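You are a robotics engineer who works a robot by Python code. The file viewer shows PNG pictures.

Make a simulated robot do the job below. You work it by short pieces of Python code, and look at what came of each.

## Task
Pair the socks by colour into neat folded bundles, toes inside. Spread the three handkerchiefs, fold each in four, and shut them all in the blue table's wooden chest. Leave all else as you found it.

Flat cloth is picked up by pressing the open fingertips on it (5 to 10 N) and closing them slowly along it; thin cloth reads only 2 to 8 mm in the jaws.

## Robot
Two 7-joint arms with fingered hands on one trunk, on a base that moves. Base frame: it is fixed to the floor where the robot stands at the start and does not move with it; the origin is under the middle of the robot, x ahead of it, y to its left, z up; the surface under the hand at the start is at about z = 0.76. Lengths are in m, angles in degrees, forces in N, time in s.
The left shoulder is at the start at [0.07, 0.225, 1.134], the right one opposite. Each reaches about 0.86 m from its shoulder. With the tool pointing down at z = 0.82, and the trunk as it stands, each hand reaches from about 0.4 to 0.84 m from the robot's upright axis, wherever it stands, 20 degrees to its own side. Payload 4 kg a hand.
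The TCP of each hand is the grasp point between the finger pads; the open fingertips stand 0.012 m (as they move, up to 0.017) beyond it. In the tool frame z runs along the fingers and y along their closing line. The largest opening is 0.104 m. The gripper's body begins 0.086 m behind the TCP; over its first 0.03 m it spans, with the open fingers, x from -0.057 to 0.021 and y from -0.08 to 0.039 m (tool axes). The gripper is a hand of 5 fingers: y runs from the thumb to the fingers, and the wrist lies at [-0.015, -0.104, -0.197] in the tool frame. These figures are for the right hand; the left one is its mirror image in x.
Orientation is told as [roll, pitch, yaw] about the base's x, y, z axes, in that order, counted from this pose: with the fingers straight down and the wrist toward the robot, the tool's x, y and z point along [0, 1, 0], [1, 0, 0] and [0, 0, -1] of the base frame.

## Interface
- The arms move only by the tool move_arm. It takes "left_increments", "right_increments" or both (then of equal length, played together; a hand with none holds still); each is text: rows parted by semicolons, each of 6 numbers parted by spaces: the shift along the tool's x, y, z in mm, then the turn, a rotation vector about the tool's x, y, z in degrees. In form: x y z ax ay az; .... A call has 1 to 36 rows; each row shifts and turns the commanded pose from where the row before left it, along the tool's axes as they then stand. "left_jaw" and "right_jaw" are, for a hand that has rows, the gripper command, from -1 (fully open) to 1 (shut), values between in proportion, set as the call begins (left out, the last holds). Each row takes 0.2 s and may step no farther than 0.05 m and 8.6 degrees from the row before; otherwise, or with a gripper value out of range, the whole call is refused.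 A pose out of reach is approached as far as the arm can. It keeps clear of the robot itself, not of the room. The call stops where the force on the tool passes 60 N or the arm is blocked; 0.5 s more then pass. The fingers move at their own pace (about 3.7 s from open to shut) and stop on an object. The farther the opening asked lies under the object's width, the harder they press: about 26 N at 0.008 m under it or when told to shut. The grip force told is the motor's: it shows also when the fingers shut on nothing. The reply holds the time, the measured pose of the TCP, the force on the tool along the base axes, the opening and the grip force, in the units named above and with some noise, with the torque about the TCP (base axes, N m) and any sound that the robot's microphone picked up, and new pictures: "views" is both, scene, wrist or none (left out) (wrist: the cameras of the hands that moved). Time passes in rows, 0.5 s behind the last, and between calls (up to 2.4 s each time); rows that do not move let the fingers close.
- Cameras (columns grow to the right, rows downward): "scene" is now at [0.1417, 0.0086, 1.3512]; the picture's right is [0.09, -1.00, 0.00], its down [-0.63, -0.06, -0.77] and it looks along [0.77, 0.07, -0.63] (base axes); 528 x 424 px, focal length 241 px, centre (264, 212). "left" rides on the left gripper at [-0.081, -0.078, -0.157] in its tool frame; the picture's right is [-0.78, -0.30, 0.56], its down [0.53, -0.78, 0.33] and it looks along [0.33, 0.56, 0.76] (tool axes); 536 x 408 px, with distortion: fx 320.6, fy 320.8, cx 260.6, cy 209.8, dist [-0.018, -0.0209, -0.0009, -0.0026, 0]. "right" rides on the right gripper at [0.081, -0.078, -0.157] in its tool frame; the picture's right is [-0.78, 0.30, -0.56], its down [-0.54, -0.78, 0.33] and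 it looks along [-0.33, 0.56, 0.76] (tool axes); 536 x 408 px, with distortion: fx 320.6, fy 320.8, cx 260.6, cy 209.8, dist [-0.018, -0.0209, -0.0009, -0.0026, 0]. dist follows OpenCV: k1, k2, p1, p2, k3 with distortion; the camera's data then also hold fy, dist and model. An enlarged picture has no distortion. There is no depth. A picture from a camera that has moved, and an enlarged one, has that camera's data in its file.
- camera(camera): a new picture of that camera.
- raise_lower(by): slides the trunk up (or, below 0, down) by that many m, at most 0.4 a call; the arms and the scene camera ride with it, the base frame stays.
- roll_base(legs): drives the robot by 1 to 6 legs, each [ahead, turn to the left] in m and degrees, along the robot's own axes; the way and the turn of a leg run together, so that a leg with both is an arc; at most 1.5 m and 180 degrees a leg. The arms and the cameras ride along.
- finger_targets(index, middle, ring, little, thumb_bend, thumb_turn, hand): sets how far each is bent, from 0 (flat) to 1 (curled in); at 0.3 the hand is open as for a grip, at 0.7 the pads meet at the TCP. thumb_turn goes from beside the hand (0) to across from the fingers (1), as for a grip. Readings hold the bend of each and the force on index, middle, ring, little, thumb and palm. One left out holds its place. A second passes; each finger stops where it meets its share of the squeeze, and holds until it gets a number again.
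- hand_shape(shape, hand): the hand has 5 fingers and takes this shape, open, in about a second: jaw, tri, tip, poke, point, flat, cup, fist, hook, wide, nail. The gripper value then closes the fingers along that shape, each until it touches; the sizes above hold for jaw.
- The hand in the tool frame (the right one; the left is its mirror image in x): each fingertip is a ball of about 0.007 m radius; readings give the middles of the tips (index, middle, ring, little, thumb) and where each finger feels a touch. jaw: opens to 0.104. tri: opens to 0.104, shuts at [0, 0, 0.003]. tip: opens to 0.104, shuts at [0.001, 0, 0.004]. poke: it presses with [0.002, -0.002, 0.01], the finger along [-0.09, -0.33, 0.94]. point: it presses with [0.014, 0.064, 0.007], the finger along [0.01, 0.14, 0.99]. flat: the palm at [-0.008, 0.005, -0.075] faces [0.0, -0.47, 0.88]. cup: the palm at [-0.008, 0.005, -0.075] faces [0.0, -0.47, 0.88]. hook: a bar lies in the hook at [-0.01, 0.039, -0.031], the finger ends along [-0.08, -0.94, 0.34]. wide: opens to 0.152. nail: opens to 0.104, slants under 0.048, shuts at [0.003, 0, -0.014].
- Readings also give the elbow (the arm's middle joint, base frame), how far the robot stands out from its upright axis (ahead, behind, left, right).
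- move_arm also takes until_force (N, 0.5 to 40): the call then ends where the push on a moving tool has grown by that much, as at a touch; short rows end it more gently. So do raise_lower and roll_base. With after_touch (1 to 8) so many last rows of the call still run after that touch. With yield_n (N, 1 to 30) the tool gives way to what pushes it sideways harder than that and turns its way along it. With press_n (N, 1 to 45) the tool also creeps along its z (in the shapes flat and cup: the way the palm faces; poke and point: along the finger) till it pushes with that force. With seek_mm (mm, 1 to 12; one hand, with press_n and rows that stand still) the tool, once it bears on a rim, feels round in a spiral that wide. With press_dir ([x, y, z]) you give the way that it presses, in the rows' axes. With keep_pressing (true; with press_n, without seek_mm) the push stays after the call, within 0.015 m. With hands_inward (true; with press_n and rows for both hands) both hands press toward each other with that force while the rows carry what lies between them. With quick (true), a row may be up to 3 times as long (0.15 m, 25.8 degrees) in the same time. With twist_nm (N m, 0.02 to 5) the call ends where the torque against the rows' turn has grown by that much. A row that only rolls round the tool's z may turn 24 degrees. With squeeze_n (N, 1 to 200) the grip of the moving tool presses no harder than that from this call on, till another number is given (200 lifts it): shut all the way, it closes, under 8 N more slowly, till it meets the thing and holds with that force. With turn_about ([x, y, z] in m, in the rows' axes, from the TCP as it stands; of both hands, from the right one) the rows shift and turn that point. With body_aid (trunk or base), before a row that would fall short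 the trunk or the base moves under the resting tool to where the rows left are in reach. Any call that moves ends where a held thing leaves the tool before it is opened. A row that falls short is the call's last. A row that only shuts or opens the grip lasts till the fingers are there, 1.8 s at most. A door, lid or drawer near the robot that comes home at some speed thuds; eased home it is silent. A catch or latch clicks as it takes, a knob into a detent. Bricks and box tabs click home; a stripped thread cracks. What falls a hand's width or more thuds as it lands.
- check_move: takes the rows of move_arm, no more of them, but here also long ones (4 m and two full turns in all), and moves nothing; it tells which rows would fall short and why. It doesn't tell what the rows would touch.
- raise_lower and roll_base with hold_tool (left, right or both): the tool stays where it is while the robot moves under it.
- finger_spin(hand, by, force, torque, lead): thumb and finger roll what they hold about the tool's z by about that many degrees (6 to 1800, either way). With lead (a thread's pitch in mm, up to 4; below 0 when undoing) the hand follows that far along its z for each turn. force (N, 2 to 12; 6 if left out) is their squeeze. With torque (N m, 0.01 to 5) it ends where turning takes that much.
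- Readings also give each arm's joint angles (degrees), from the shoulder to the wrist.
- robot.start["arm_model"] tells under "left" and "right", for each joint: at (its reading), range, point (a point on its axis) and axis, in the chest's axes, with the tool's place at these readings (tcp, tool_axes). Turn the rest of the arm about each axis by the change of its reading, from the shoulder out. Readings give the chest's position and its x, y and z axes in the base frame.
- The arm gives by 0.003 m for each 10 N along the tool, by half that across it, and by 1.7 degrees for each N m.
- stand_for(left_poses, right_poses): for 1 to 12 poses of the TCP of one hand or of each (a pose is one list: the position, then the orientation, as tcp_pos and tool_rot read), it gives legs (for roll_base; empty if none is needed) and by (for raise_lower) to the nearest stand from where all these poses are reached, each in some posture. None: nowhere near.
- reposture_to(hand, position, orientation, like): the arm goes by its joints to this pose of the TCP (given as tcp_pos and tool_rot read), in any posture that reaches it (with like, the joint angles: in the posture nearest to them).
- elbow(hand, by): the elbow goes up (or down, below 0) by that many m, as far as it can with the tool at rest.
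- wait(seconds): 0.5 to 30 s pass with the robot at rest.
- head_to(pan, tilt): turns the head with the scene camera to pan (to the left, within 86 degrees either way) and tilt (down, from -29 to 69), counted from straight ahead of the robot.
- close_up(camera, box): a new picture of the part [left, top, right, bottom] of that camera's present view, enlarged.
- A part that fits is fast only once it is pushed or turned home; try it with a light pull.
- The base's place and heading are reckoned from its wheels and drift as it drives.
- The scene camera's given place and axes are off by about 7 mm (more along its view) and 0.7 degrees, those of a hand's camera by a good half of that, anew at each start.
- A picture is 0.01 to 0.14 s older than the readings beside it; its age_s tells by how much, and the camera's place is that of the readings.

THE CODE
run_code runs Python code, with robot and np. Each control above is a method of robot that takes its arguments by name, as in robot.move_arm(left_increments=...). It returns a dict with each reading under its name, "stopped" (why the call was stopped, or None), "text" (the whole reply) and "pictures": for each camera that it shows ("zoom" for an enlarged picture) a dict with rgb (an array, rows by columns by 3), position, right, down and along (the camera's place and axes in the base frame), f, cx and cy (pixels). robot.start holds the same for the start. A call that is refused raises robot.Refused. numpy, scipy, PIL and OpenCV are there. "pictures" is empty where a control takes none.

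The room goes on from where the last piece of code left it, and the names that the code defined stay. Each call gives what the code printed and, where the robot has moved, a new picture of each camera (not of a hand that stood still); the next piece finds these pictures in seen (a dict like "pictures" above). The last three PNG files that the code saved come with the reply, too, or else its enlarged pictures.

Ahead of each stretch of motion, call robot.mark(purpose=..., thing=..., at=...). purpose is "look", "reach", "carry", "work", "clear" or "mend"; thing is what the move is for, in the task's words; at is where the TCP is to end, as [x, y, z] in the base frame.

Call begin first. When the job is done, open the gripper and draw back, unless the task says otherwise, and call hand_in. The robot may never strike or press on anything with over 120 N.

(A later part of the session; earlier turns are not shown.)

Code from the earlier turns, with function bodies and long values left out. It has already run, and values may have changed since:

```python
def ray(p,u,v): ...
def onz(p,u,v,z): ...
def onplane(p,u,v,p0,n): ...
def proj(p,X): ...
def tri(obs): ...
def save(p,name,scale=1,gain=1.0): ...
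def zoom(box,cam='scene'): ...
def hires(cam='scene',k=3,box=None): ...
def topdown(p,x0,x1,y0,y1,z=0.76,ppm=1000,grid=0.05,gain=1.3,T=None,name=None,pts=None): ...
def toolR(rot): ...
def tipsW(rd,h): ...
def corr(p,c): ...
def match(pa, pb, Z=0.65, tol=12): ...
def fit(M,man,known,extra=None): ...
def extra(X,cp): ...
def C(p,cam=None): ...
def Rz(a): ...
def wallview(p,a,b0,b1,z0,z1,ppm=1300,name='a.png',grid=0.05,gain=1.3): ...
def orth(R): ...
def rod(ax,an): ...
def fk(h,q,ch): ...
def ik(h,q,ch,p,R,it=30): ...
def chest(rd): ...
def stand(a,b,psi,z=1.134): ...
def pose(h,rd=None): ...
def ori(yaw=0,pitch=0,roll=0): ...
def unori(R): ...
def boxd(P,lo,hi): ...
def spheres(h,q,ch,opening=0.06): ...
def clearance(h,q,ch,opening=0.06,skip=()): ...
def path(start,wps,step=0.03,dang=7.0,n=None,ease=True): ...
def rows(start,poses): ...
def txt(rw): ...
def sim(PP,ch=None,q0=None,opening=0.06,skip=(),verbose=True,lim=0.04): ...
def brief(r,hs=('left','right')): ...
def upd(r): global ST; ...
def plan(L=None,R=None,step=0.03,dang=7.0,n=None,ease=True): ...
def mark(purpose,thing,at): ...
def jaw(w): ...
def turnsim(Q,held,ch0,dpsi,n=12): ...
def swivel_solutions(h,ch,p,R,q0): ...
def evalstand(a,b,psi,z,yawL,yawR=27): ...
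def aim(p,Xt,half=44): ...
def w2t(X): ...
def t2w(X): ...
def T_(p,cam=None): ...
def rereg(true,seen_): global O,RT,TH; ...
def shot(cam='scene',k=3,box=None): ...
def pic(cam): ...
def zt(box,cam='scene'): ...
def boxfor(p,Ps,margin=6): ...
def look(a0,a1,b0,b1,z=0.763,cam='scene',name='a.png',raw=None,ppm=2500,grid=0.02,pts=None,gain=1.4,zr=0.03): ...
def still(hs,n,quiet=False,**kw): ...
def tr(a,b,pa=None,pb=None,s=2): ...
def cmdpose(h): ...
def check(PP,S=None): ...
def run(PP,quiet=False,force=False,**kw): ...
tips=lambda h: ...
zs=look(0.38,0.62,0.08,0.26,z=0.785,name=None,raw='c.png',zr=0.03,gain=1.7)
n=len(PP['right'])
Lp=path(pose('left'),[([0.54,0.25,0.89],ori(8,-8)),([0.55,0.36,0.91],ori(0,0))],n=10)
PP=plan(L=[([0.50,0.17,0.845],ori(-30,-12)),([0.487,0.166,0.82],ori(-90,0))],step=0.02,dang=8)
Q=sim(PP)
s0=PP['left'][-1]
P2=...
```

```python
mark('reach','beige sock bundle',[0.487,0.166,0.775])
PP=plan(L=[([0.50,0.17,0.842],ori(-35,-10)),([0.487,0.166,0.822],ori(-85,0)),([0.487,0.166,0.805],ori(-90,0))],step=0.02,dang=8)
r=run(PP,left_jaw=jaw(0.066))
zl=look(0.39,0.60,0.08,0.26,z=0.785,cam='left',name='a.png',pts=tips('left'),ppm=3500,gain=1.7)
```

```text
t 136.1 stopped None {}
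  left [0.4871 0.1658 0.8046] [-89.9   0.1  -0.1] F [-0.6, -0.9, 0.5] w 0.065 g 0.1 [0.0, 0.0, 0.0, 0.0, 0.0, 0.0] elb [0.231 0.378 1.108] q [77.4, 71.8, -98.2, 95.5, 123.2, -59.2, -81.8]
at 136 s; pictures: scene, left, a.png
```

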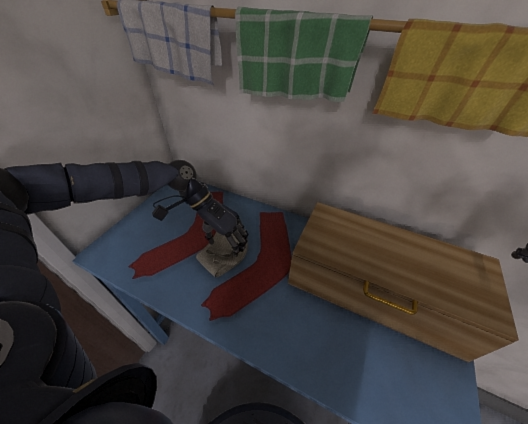

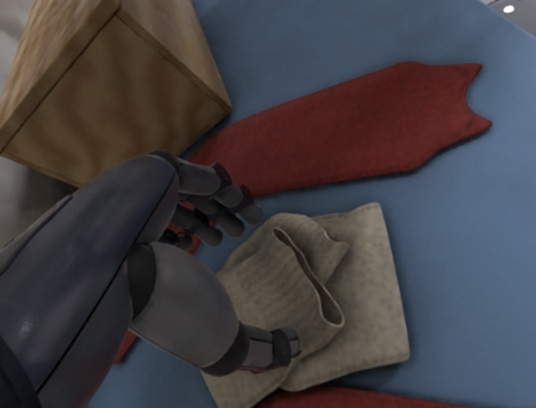

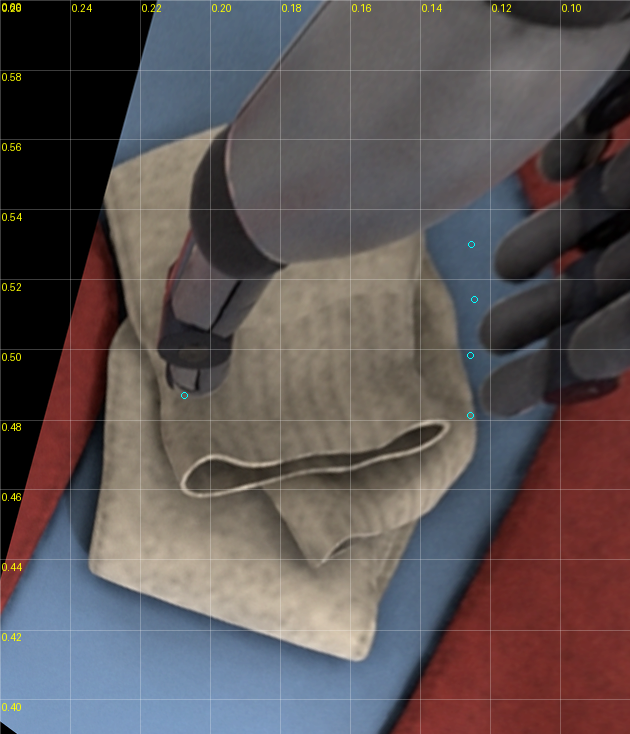

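```python
PP=plan(L=[([0.487,0.166,0.778],ori(-90,0))],step=0.01)
r=run(PP)
r=still('left',3,press_n=5)
r=still('left',2,press_n=5,left_jaw=jaw(0.012))
zs=look(0.38,0.62,0.08,0.26,z=0.775,name=None,raw='a.png',zr=0.04,gain=1.7)
mark('carry','beige sock bundle, out of the way in front of the chest',[0.372,-0.25,0.776])
PP=plan(L=[([0.487,0.166,0.82],ori(-90,0))],step=0.01)
r=run(PP)
zs=look(0.38,0.62,0.08,0.26,z=0.775,name=None,raw='b.png',zr=0.07,gain=1.7)
```

```text
t 137.3 stopped None {}
  left [0.4872 0.1659 0.7787] [-89.8  -0.    0. ] F [-2.1, 0.7, 3.6] w 0.065 g 0.1 [0.0, 0.1, 0.1, 0.0, 0.0, 0.1] elb [0.238 0.374 1.102] q [76.5, 70.2, -101.2, 93.5, 124.3, -56.1, -84.7]
t 138.1 stopped None {'left_mean force': [-1.96, 0.76, 4.39], 'right_mean force': [-0.27, -1.98, 1.12]}
  left [0.4873 0.1655 0.7784] [-89.8  -0.1   0. ] F [-1.8, 1.3, 4.6] w 0.065 g 0.1 [0.1, 0.1, 0.1, 0.0, 0.0, 0.1] elb [0.238 0.374 1.102] q [76.4, 70.1, -101.2, 93.5, 124.2, -56.0, -84.6]
t 140.0 stopped None {'left_mean force': [-1.75, 1.84, 4.57], 'right_mean force': [-0.25, -1.96, 1.1]}
  left [0.4877 0.1651 0.7793] [-89.9   0.1   0. ] F [-1.3, 1.0, 5.2] w 0.0099 g 4.1 [0.0, 0.1, 0.0, 0.0, 0.1, 0.0] elb [0.238 0.374 1.102] q [76.4, 70.1, -101.1, 93.4, 124.4, -56.1, -84.7]
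t 142.6 stopped None {}
  left [0.4871 0.1648 0.8208] [-90.3  -0.   -0.1] F [0.1, -0.2, -3.6] w 0.0065 g 0.5 [0.1, 0.1, 0.0, 0.0, 0.0, 0.1] elb [0.228 0.38  1.113] q [80.1, 72.4, -98.5, 96.8, 123.1, -61.0, -80.2]
at 143 s; pictures: scene, left, a.png, b.png
```

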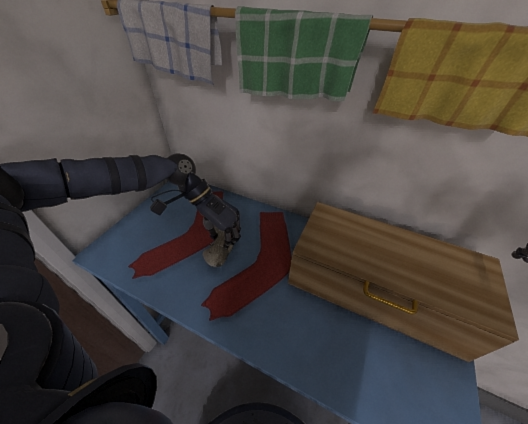

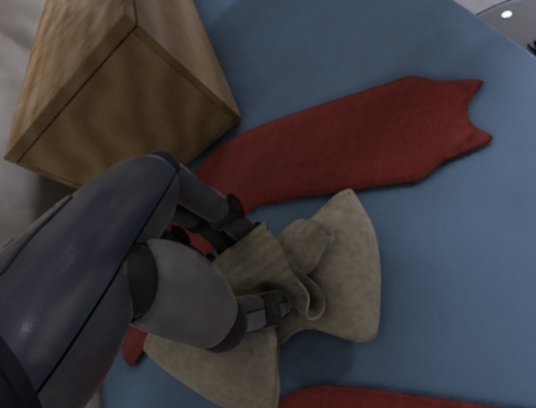

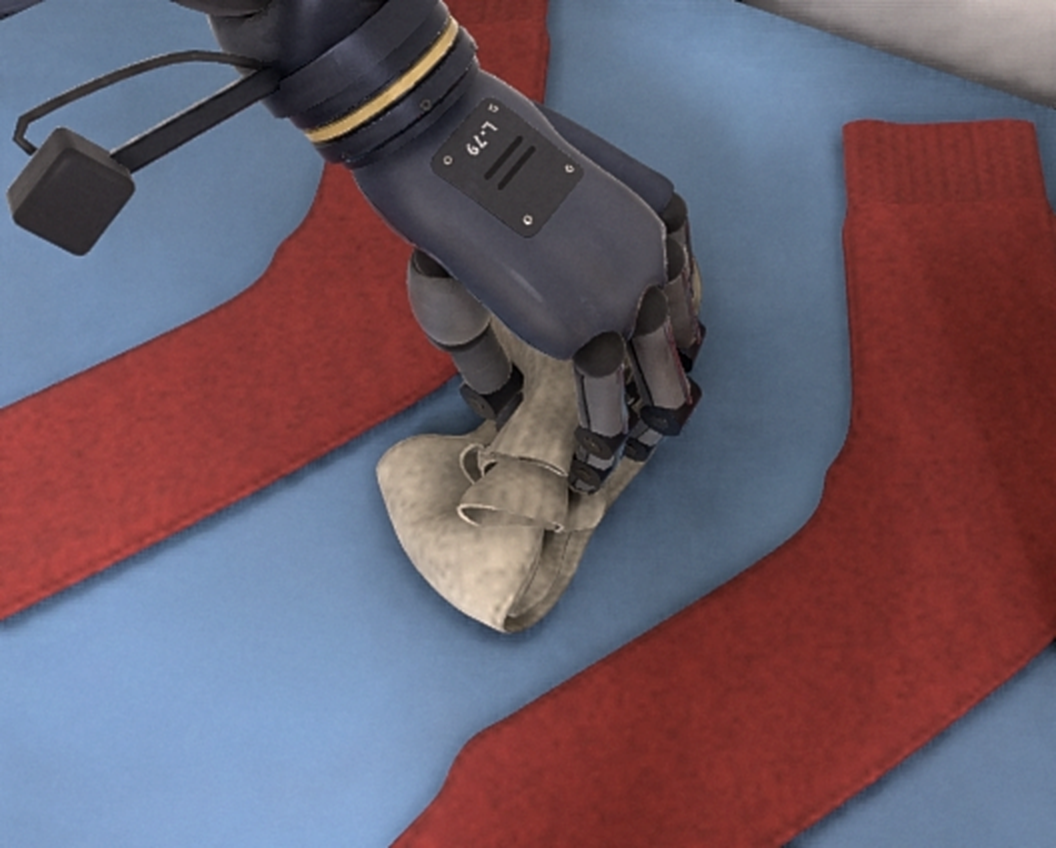

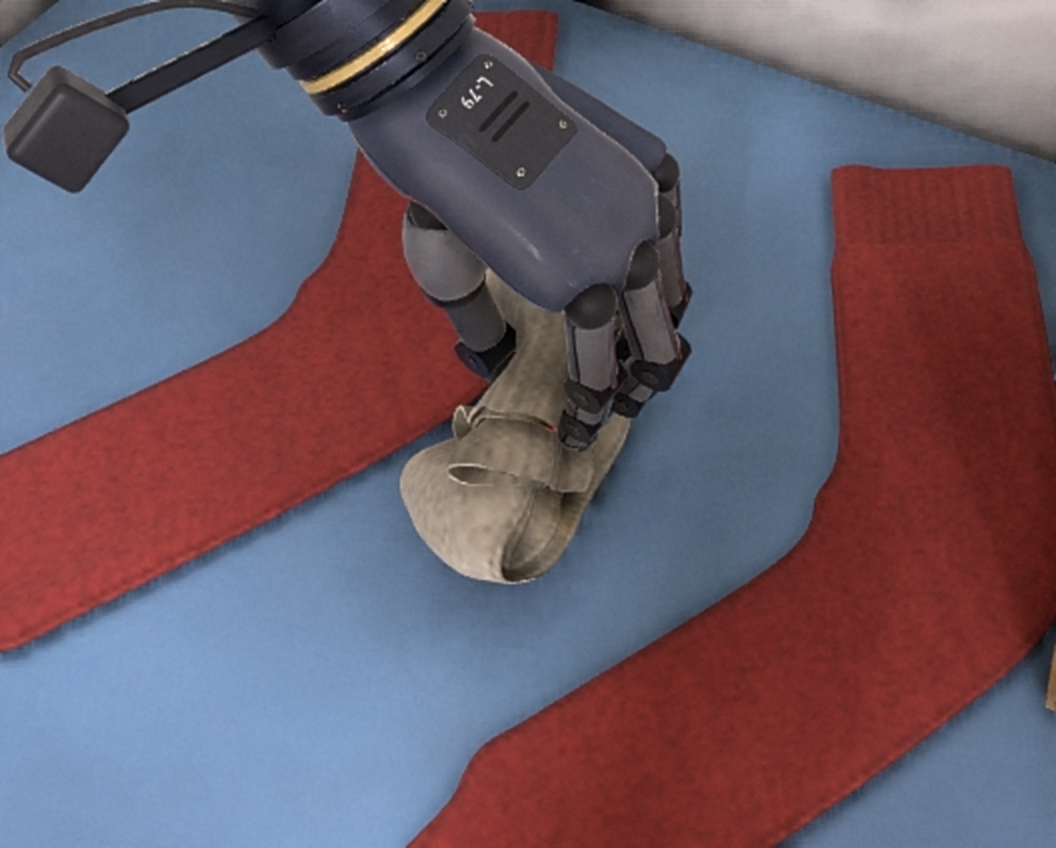

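```python
PP=plan(L=[([0.475,0.15,0.84],ori(-89)),([0.39,0.03,0.835],ori(-78)),([0.362,-0.12,0.812],ori(-62)),([0.366,-0.24,0.80],ori(-48)),([0.372,-0.255,0.78],ori(-45))],step=0.025,dang=6)
sim(PP,opening=0.01)
r=run(PP,left_jaw=1,squeeze_n=10)
r=upd(robot.head_to(pan=0,tilt=55))
zs=look(0.26,0.50,-0.38,-0.12,z=0.775,name=None,raw='a.png',zr=0.04,gain=1.7)
```

```text
left n 20 err 0.0001 q [ 59.  14. -97. 121.  24. -77.  66.] elbow [0.388 0.13  0.968] max b 0.389 {'table': (0.038, 'thumb', 19), 'chest': (0.038, 'fing', 8), 'chandle': (0.023, 'palm', 18)}
t 147.4 stopped None {}
  left [ 0.3726 -0.2554  0.78  ] [-44.9  -0.2   0. ] F [-2.6, 1.8, 5.0] w 0.0049 g 9.6 [0.0, 0.1, 0.0, 0.0, 0.0, 0.0] elb [0.386 0.129 0.963] q [58.4, 13.8, -95.6, 120.6, 24.0, -77.8, 64.7]
at 149 s; pictures: scene, left, a.png
```

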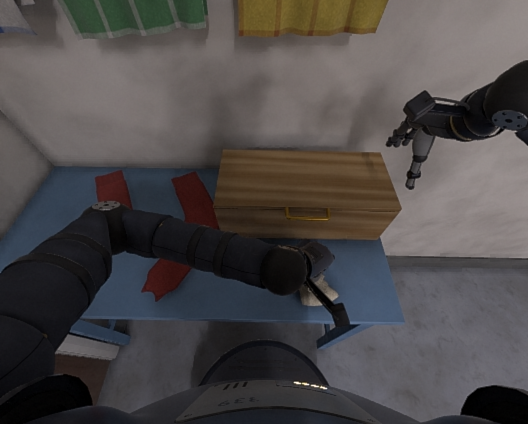

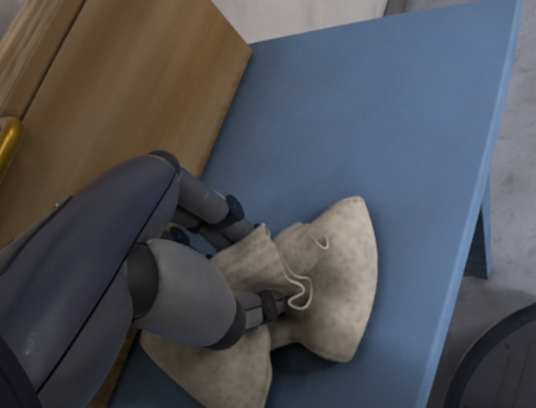

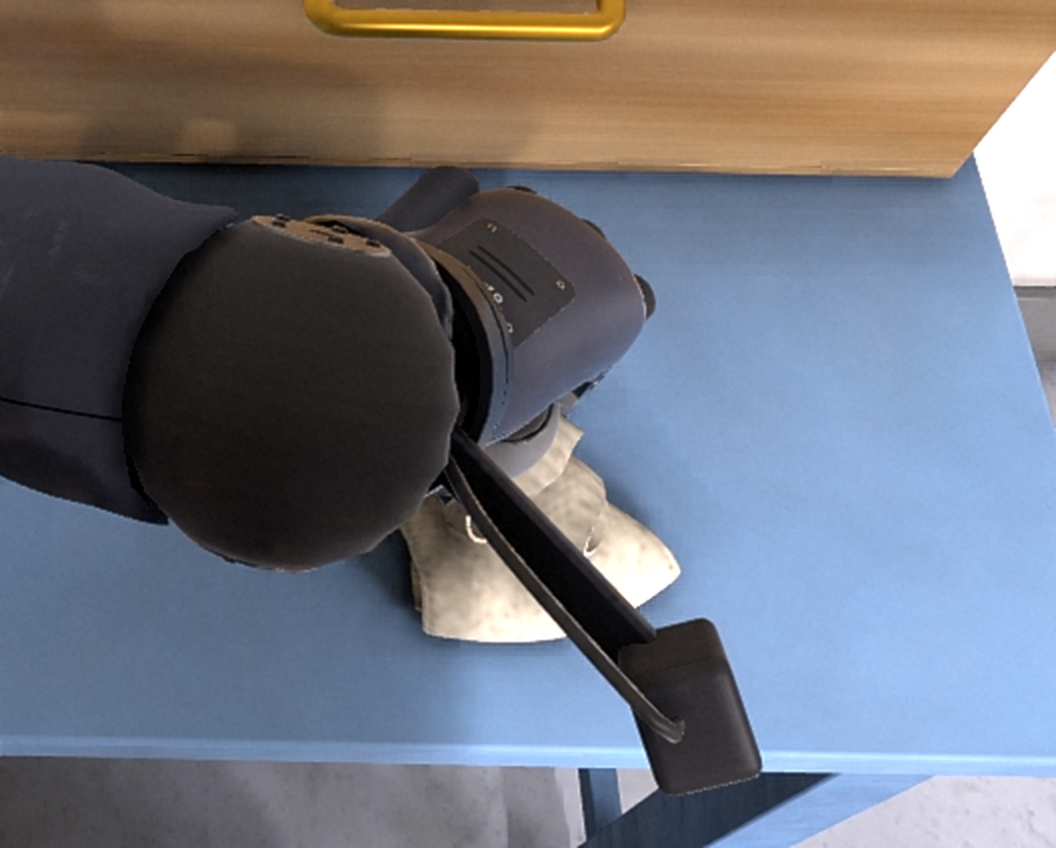

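```python
mark('clear','beige sock bundle',[0.40,0.05,0.88])
r=still('left',3,left_jaw=jaw(0.066),squeeze_n=200)
PP=plan(L=[([0.365,-0.252,0.815],ori(-47)),([0.35,-0.2,0.84],ori(-55)),([0.37,-0.02,0.87],ori(-60)),([0.47,0.09,0.88],ori(-35))],step=0.03,dang=7)
sim(PP,opening=0.06)
r=run(PP)
zs=look(0.26,0.50,-0.38,-0.12,z=0.775,name='b.png',raw='a.png',zr=0.04,gain=1.4,ppm=3500)
```

```text
t 151.0 stopped None {'left_mean force': [-0.78, 0.02, -0.39], 'right_mean force': [-0.7, -2.02, -0.38]}
  left [ 0.3727 -0.2563  0.781 ] [-44.9  -0.2   0. ] F [-0.7, -0.2, -1.1] w 0.0657 g 0.0 [0.1, 0.0, 0.0, 0.0, 0.0, 0.1] elb [0.387 0.128 0.964] q [58.4, 13.7, -95.5, 120.7, 24.1, -78.0, 64.7]
left n 16 err 0.0137 q [ 64.  79. -75. 131.  67. -50.  22.] elbow [0.186 0.392 1.106] max b 0.393 {'chest': (0.032, 'fing', 9), 'chandle': (0.02, 'fing', 1)}
['left hand would fall short: row 7, 8, 9 (row 7: joint 4 at its end (1 is at the shoulder); short by 0.009 m and 0.0 degrees; another posture of the arm reaches the last pose; with body_aid the robot looks for a place from which the rows are in reach)']
Traceback (most recent call last):
  File "code60", line 5, in <module>
    r=run(PP)
  File "code30", line 12, in run
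    if not force and not check(PP,S): raise RuntimeError('not in reach; nothing moved')
                                      ^^^^^^^^^^^^^^^^^^^^^^^^^^^^^^^^^^^^^^^^^^^^^^^^^
RuntimeError: not in reach; nothing moved
at 151 s; pictures: scene, left
```

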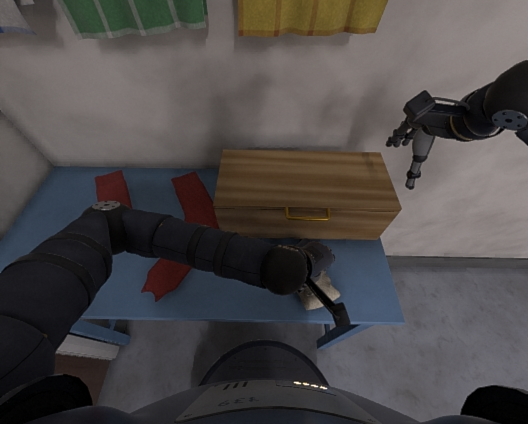

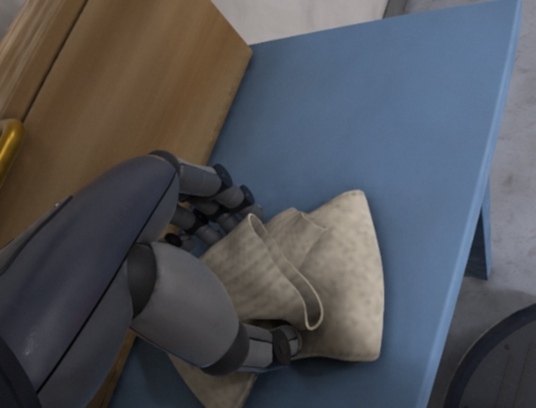

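```python
mark('reach','red sock by the chest, by its cuff',[0.672,0.079,0.775])
PP=plan(L=[([0.368,-0.252,0.815],ori(-48)),([0.365,-0.2,0.83],ori(-62)),([0.385,-0.03,0.835],ori(-72)),([0.47,0.09,0.85],ori(-55)),([0.60,0.10,0.85],ori(-20)),([0.672,0.08,0.797],ori(0))],step=0.03,dang=7)
sim(PP,opening=0.045)
r=run(PP,left_jaw=jaw(0.032))
zs=look(0.26,0.50,-0.38,-0.12,z=0.775,name='b.png',raw='a.png',zr=0.04,gain=1.4,ppm=3500)
zl=look(0.60,0.75,0.02,0.18,z=0.765,cam='left',name='c.png',pts=tips('left'),ppm=4000,gain=2)
```

```text
left n 23 err 0.0000 q [ 76.  47. -95.  90.  47. -53.  61.] elbow [0.345 0.296 1.076] max b 0.390 {'wall': (0.012, 'fing', 22), 'chest': (0.022, 'fing', 10), 'chandle': (0.015, 'fing', 4)}
t 156.2 stopped None {}
  left [0.6722 0.08   0.7986] [-0.1  0.2 -0.1] F [-0.9, 0.0, -1.3] w 0.0327 g 0.0 [0.1, 0.1, 0.0, 0.0, 0.0, 0.0] elb [0.343 0.297 1.071] q [74.7, 46.9, -92.4, 90.8, 46.5, -53.4, 60.0]
at 156 s; pictures: scene, left, b.png, a.png, c.png
```

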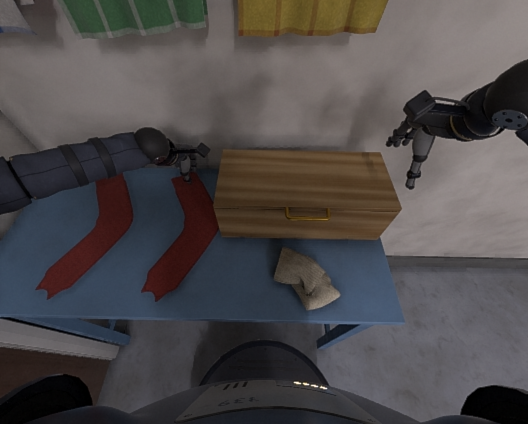

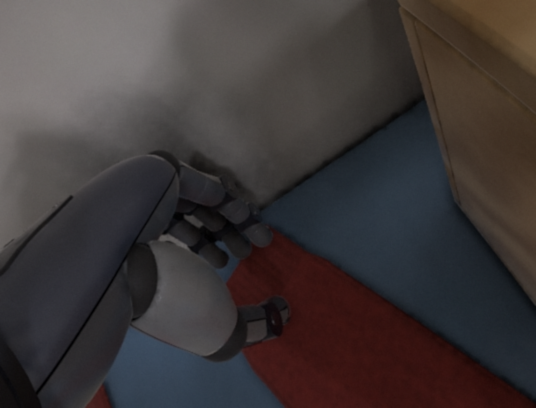

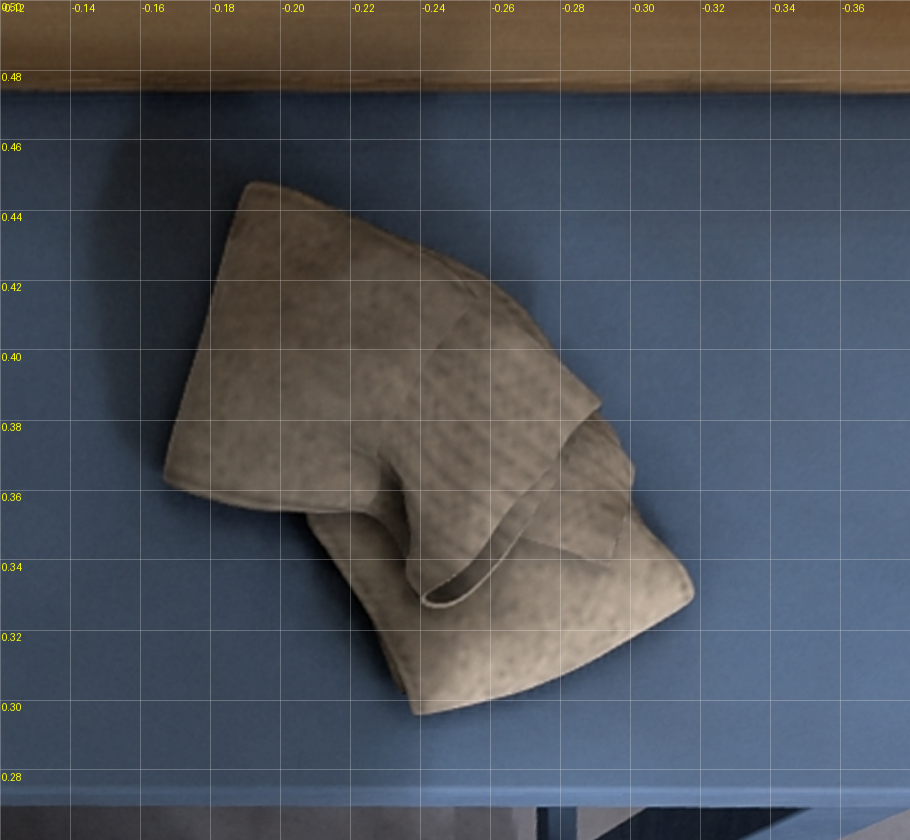

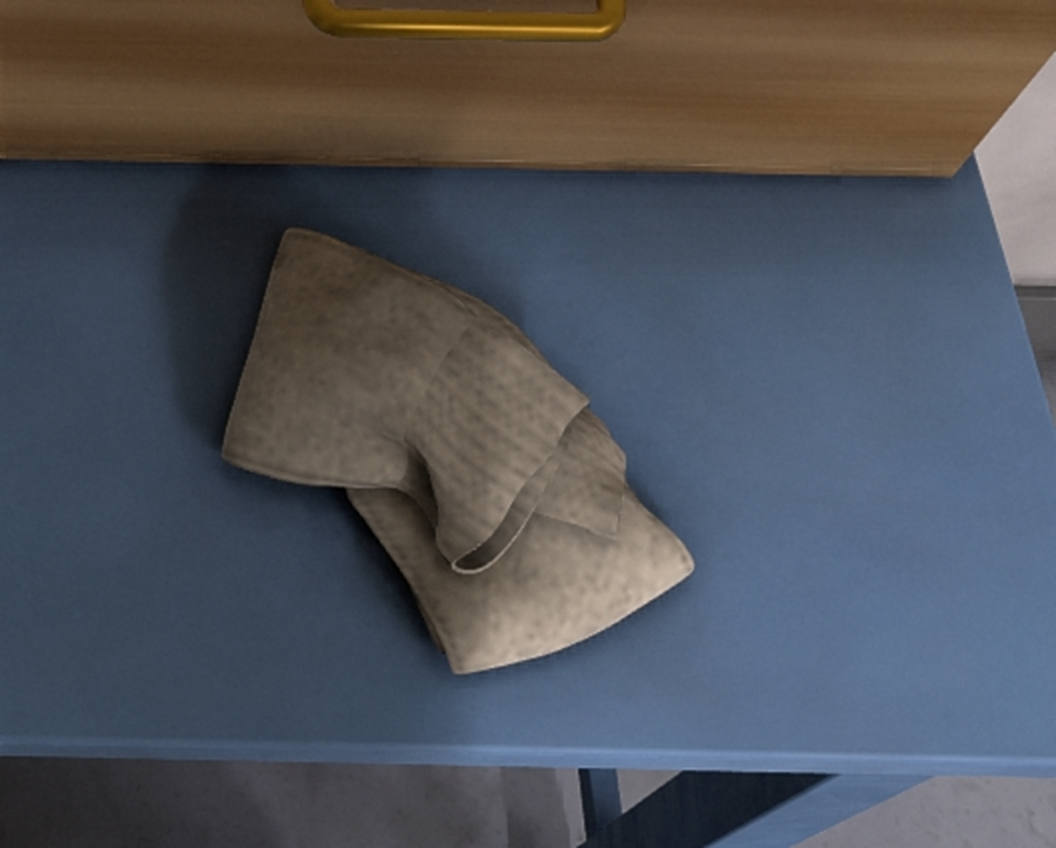

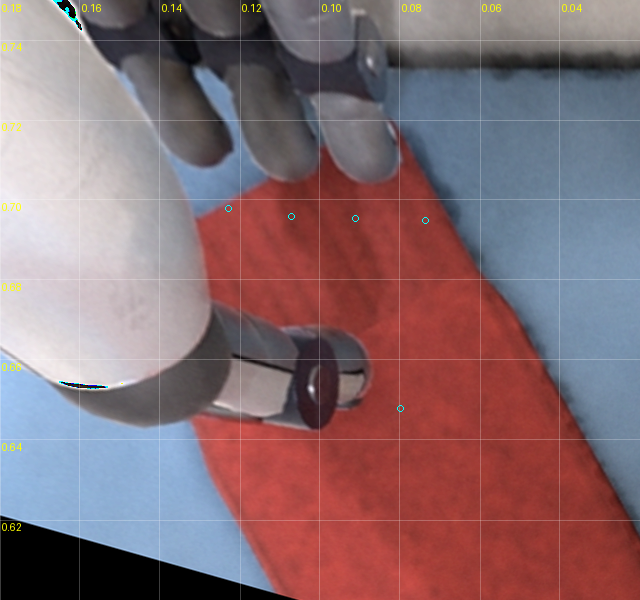

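```python
def pinch(hs,targets,force=6,quiet=False):
    """down to the table, press, shut"""
    if isinstance(hs,str): hs=[hs]; targets=[targets]
    W={h:[(t[0],t[1])] for h,t in zip(hs,targets)}
    run(plan(L=W.get('left'),R=W.get('right'),step=0.012),quiet=True)
    still(hs,3,quiet=True,press_n=force)
    r=still(hs,1,quiet=quiet,press_n=force,**{h+'_jaw':1 for h in hs})
    return r
r=pinch('left',([0.671,0.083,0.7745],ori(0)))
r=upd(robot.head_to(pan=35,tilt=48))
zl=zt([180,190,400,380],'left'); save(zl,'b.png',2,2.2)
mark('carry','red sock onto its mate',[0.657,0.329,0.785])
PP=plan(L=[([0.667,0.083,0.80],ori()),([0.57,0.085,0.92],ori()),([0.48,0.10,1.05],ori()),([0.43,0.15,1.14],ori()),([0.385,0.25,1.155],ori()),([0.36,0.315,1.15],ori())],step=0.024)
sim(PP,opening=0.01); r=run(PP)
robot.wait(seconds=1.0)
zs=look(0.28,0.45,0.24,0.44,name=None,raw='a.png',zr=0.38,gain=1.8)
zl=zt([200,150,536,408],'left'); save(zl,'c.png',2,1.8)
```

```text
t 160.4 stopped None {}
  left [0.6717 0.0827 0.7737] [-0.1  0.2  0. ] F [-0.3, 0.6, 4.8] w 0.0 g 26.0 [0.0, 0.1, 0.0, 0.1, 0.1, 0.0] elb [0.343 0.294 1.058] q [71.8, 46.0, -92.4, 88.5, 44.3, -51.0, 60.6]
left n 28 err 0.0000 q [ 115.  103.  -64.  118.   99. -101.   16.] elbow [0.056 0.397 1.119] max b 0.402 {'wall': (0.02, 'fing', 0), 'chest': (0.026, 'cam', 0)}
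t 167.8 stopped None {}
  left [0.3597 0.313  1.1505] [ 0.  -0.3  0. ] F [1.2, -0.6, 0.0] w 0.0 g 25.8 [0.1, 0.0, 0.1, 0.0, 0.0, 0.0] elb [0.057 0.398 1.12 ] q [113.9, 102.8, -63.1, 118.0, 99.2, -101.4, 17.0]
at 170 s; pictures: scene, left, b.png, a.png, c.png
```

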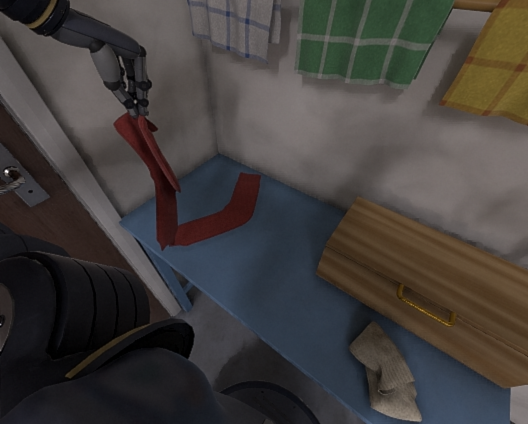

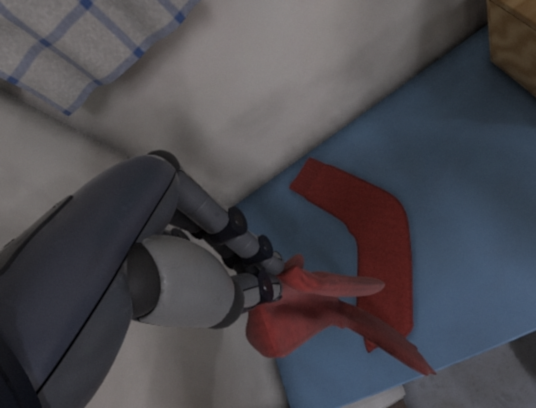

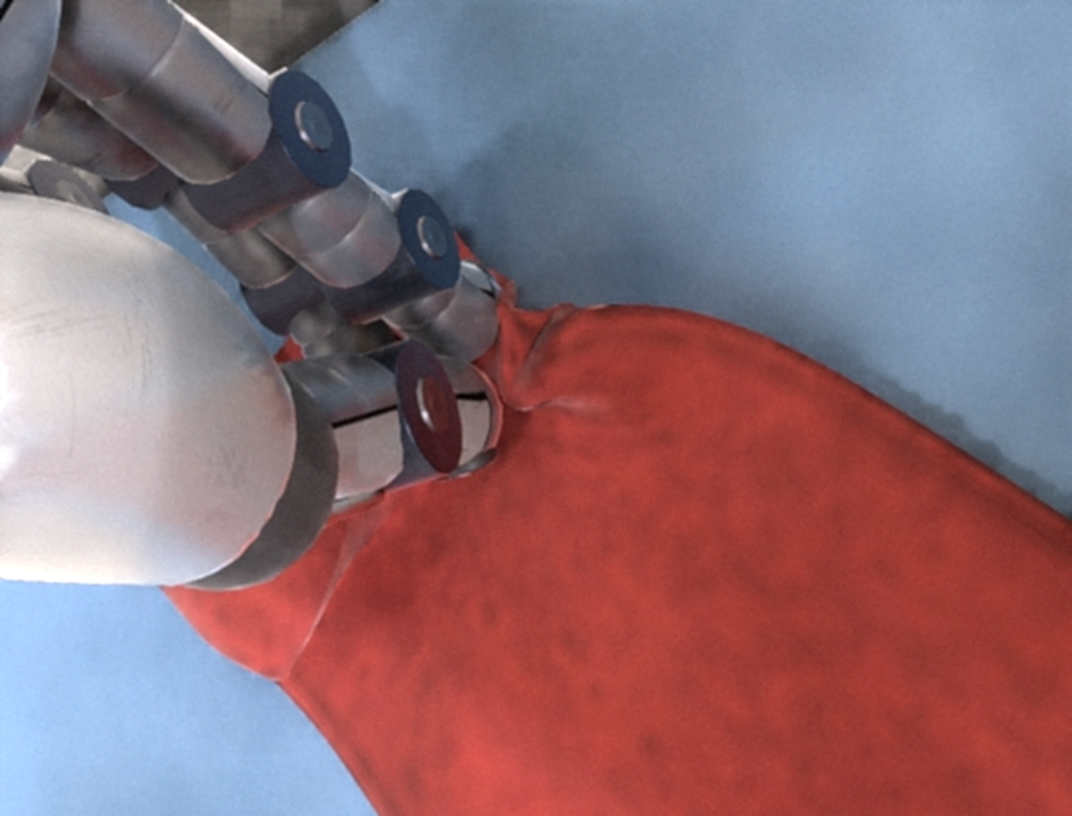

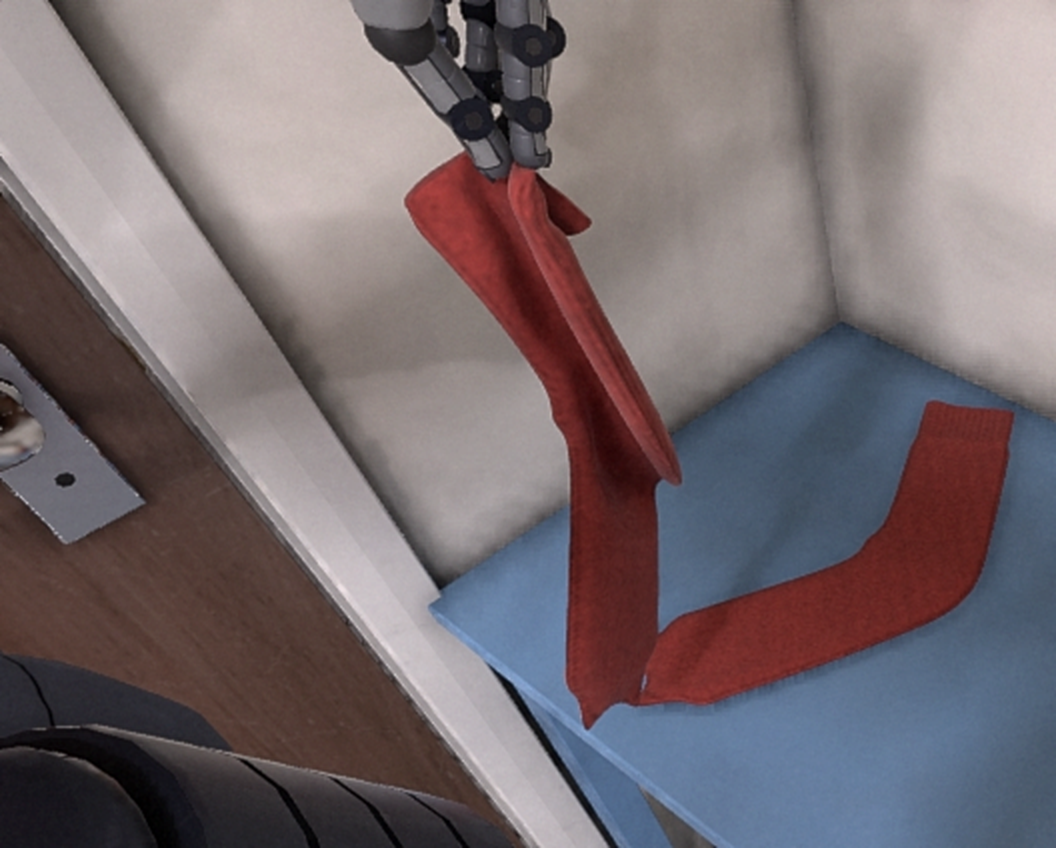

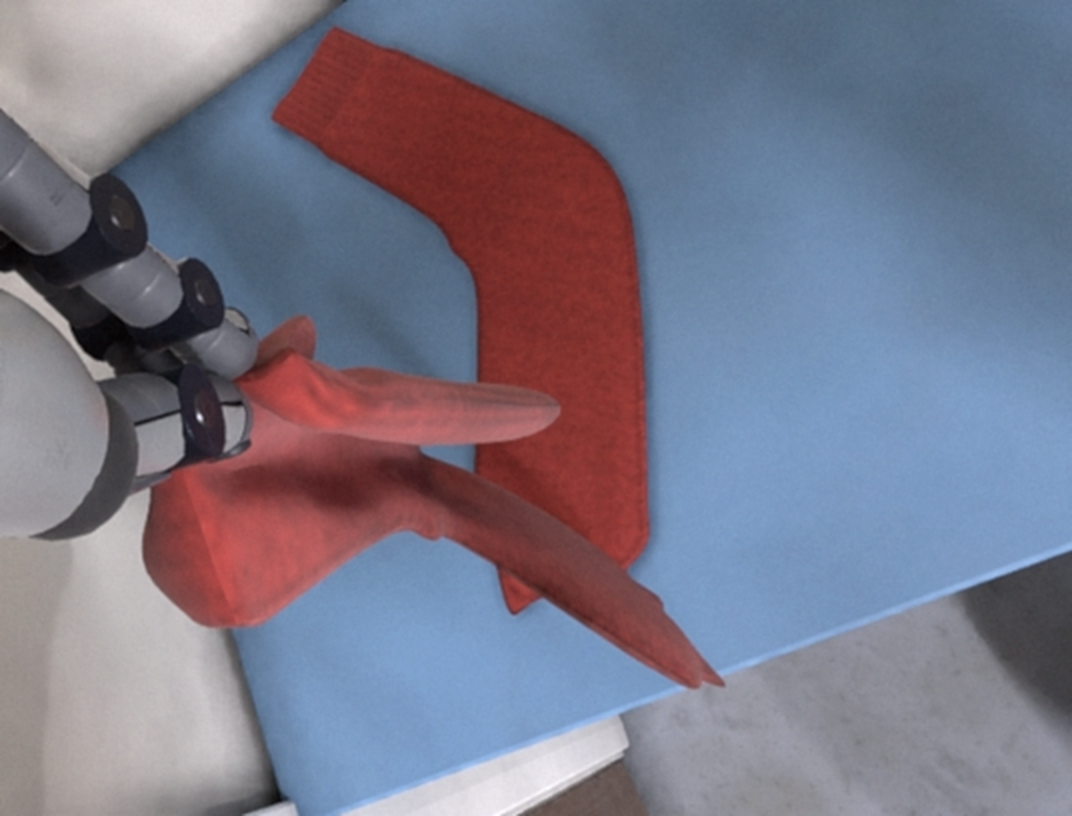

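```python
tr((679,484),(559,409)); tr((587,729),(723,685)); tr((570,688),(697,687)); tr((405,203),(240,627)); tr((591,222),(305,317)); tr((555,420),(437,537)); tr((640,704),(660,600))
zs2=zt([140,195,200,255]); save(zs2,'a.png',2,2.2)
zl2=zt([330,290,450,385],'left'); save(zl2,'b.png',2,2)
```

```text
[0.3632 0.2818 0.971 ] [0.0006 0.0006]
[0.2698 0.3008 0.8328] [0.0048 0.0048]
[0.2734 0.3043 0.8676] [0.0041 0.0041]
[0.3145 0.3281 1.1377] [0.0005 0.0005]
[0.3742 0.3011 1.1118] [0. 0.]
[0.3351 0.3258 1.0128] [0.0017 0.0017]
[0.3069 0.3099 0.8069] [0.0042 0.0042]
at 170 s; pictures: a.png, b.png
```

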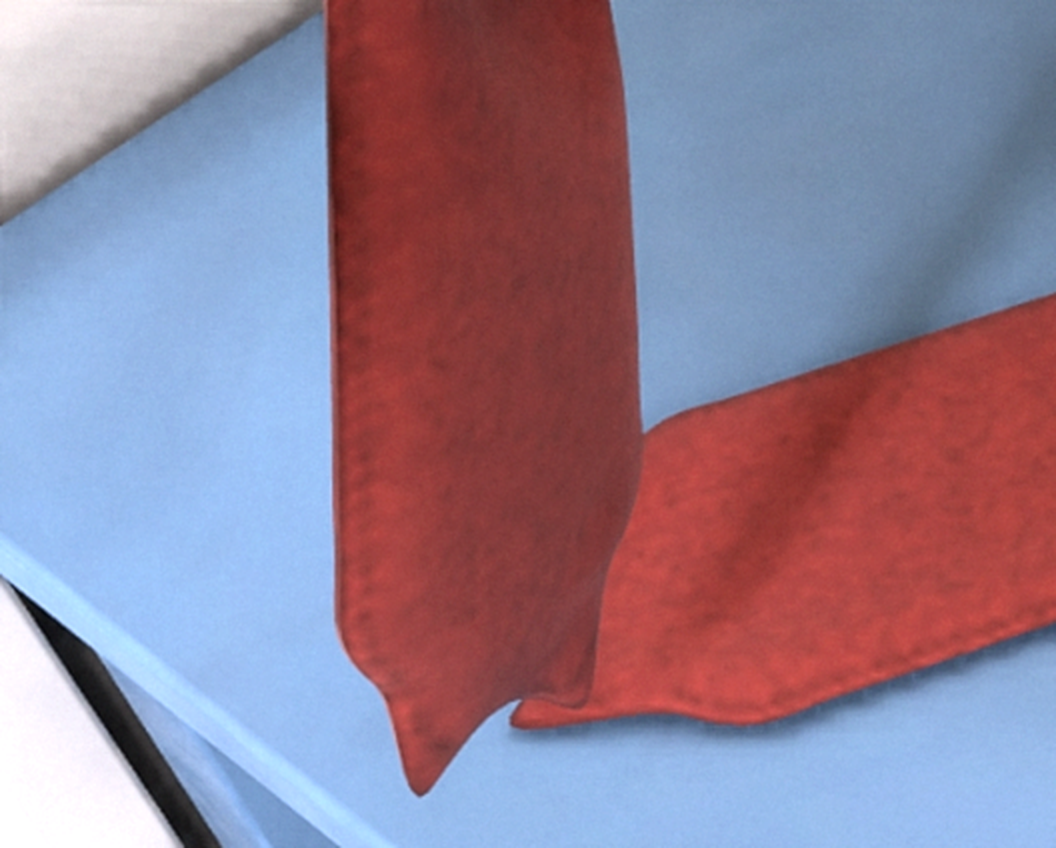

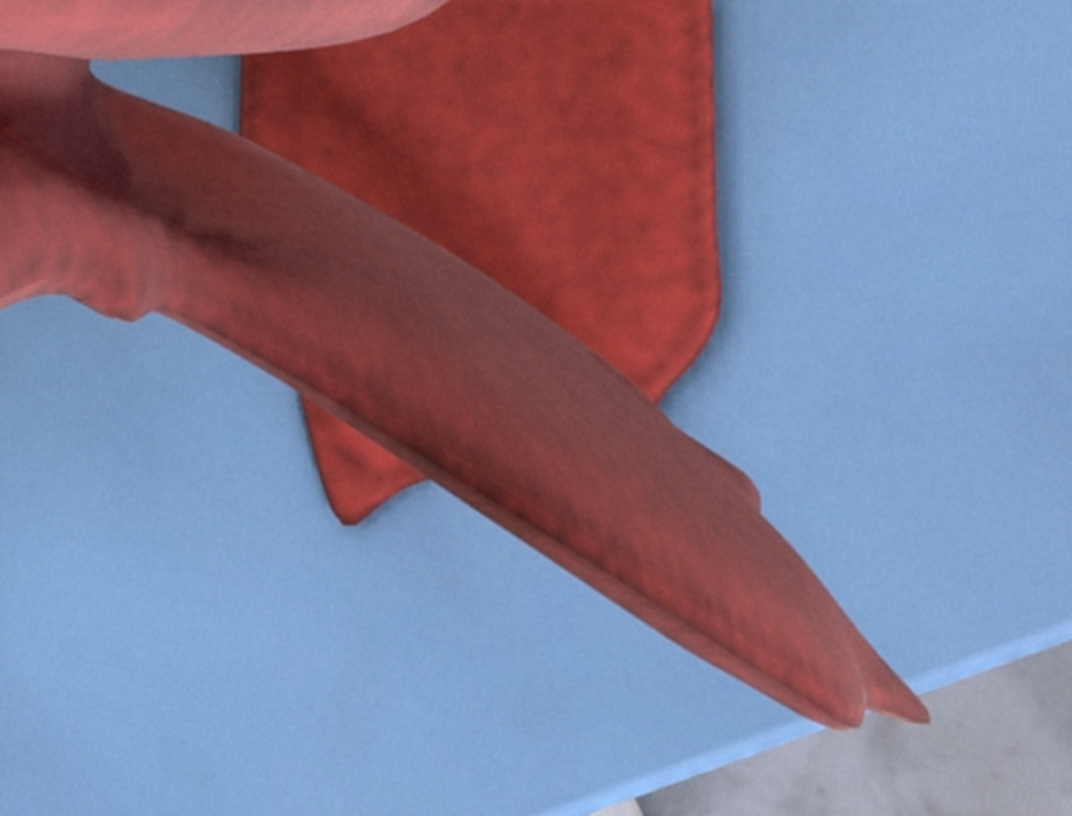

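```python
PP=plan(L=[([0.345,0.285,1.15],ori(-75,0,0))],step=0.02,dang=5)
sim(PP,opening=0.01); r=run(PP)
r=upd(robot.wait(seconds=1.5))
zs=look(0.28,0.45,0.24,0.44,name=None,raw='a.png',zr=0.38,gain=1.8)
zl=zt([200,150,536,408],'left'); save(zl,'c.png',2,1.8)
```

```text
left n 17 err 0.0002 q [ 114.   94.  -72.  100.  133. -111.  -47.] elbow [0.104 0.402 1.137] max b 0.402 {}
t 173.5 stopped None {}
  left [0.3456 0.2847 1.1503] [-74.8  -0.1   0.1] F [0.1, 1.0, -1.6] w 0.0 g 25.8 [0.1, 0.0, 0.1, 0.0, 0.0, 0.1] elb [0.103 0.402 1.139] q [110.3, 94.5, -67.8, 100.0, 133.1, -110.8, -47.1]
at 176 s; pictures: scene, left, a.png, c.png
```

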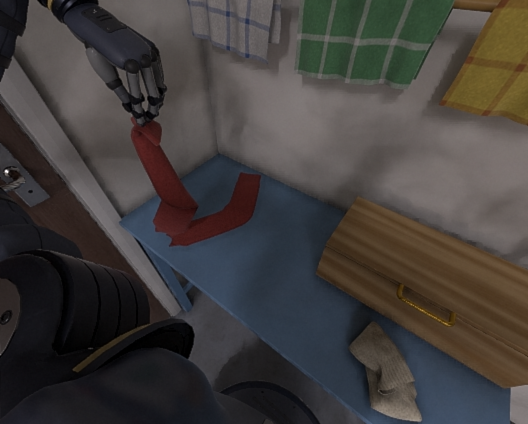

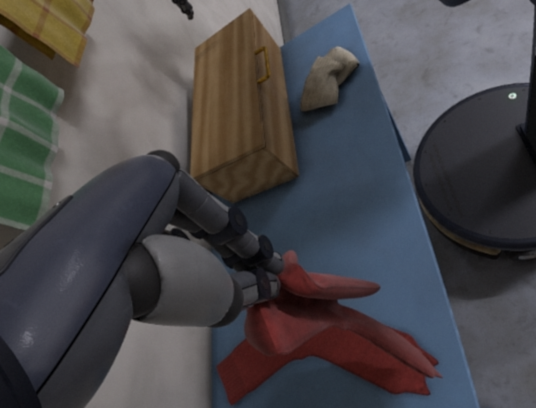

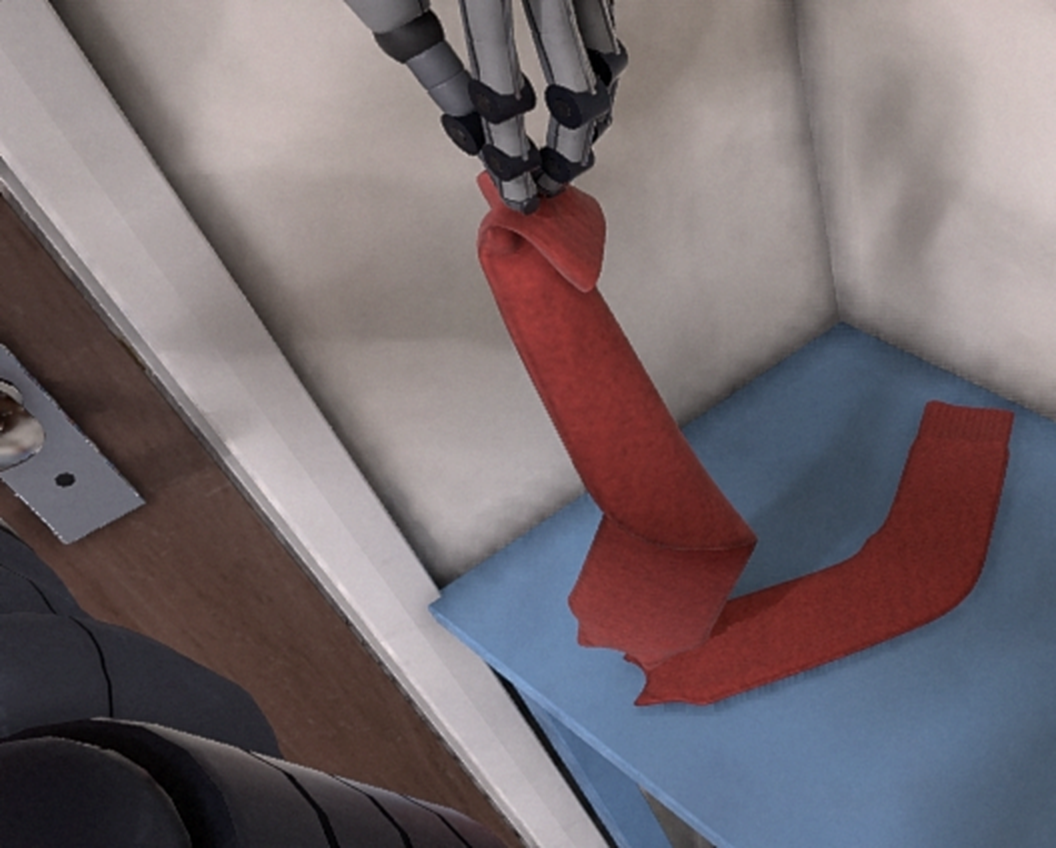

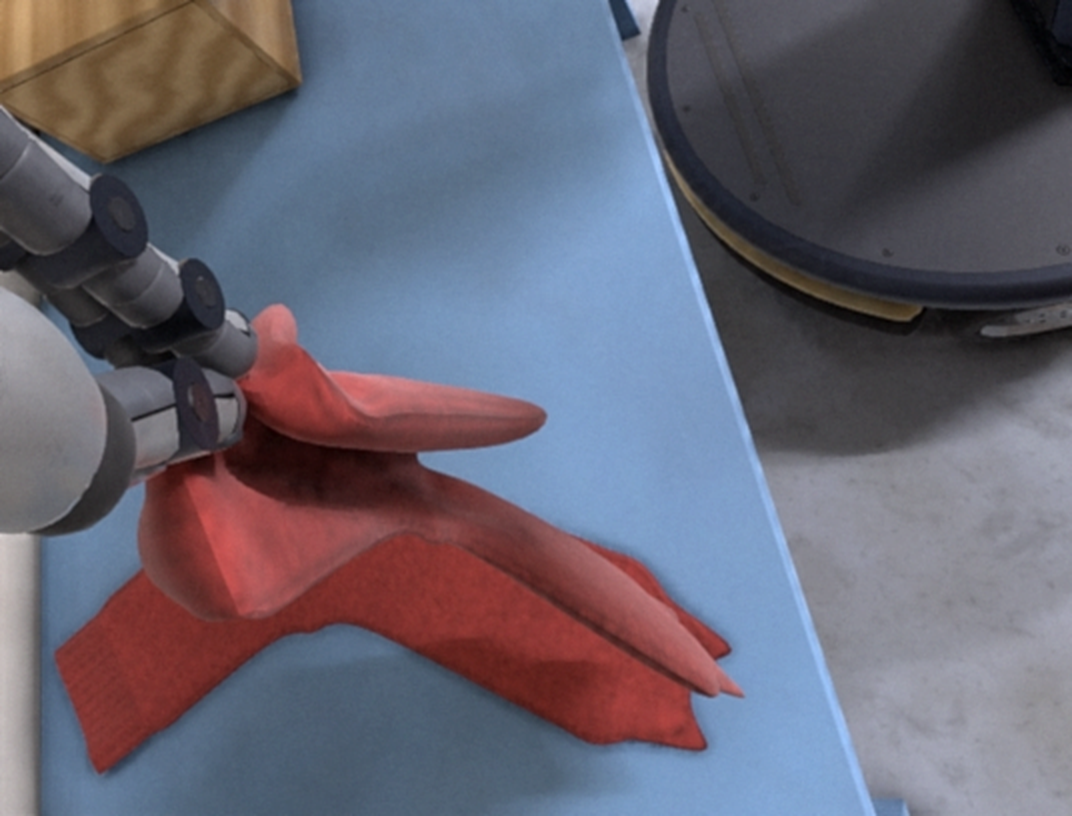

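```python
tr((580,643),(743,695)); tr((569,603),(712,695)); tr((605,515),(546,414)); tr((755,543),(418,456))
for zz in (0.80,0.81,0.82): print(onz(zs,647/2,670/2,zz), proj(zl,onz(zs,647/2,670/2,zz))*2)
print(onz(zs,636/2,704/2,0.765),onz(zs,625/2,657/2,0.765))
```

```text
[0.3041 0.3651 0.8268] [0.0014 0.0014]
[0.3093 0.3625 0.8645] [0.0008 0.0008]
[0.3156 0.2756 0.9889] [0. 0.]
[0.3879 0.2674 0.9115] [0.0006 0.0006]
[0.3253 0.3344 0.8   ] [669.9223 614.6321]
[0.3222 0.3265 0.81  ] [668.2665 594.2768]
[0.319  0.3185 0.82  ] [666.5661 573.3753]
[0.3129 0.3456 0.765 ] [0.3346 0.3841 0.765 ]
at 176 s; pictures: none, as the robot has not moved
```

```python
PP=plan(L=[([0.33,0.293,1.125],ori(-90)),([0.35,0.295,1.095],ori(-90)),([0.41,0.30,1.04],ori(-75)),([0.47,0.31,0.985],ori(-25))],step=0.014,dang=5)
sim(PP,opening=0.01); r=run(PP)
zs=look(0.28,0.56,0.2,0.44,z=0.768,name='b.png',raw='a.png',zr=0.2,gain=1.8)
zl=zt([200,150,536,408],'left'); save(zl,'c.png',2,1.8)
```

```text
left n 23 err 0.0002 q [ 67. 101. -62. 109. 107. -58. -18.] elbow [0.073 0.399 1.161] max b 0.402 {}
t 180.4 stopped None {}
  left [0.4701 0.3103 0.9854] [-25.3   0.3  -0.2] F [-0.9, -0.6, 0.3] w 0.0 g 26.1 [0.0, 0.0, 0.0, 0.1, 0.1, 0.1] elb [0.075 0.401 1.138] q [89.2, 99.8, -80.7, 108.7, 103.8, -62.2, -17.7]
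at 181 s; pictures: scene, left, b.png, a.png, c.png
```

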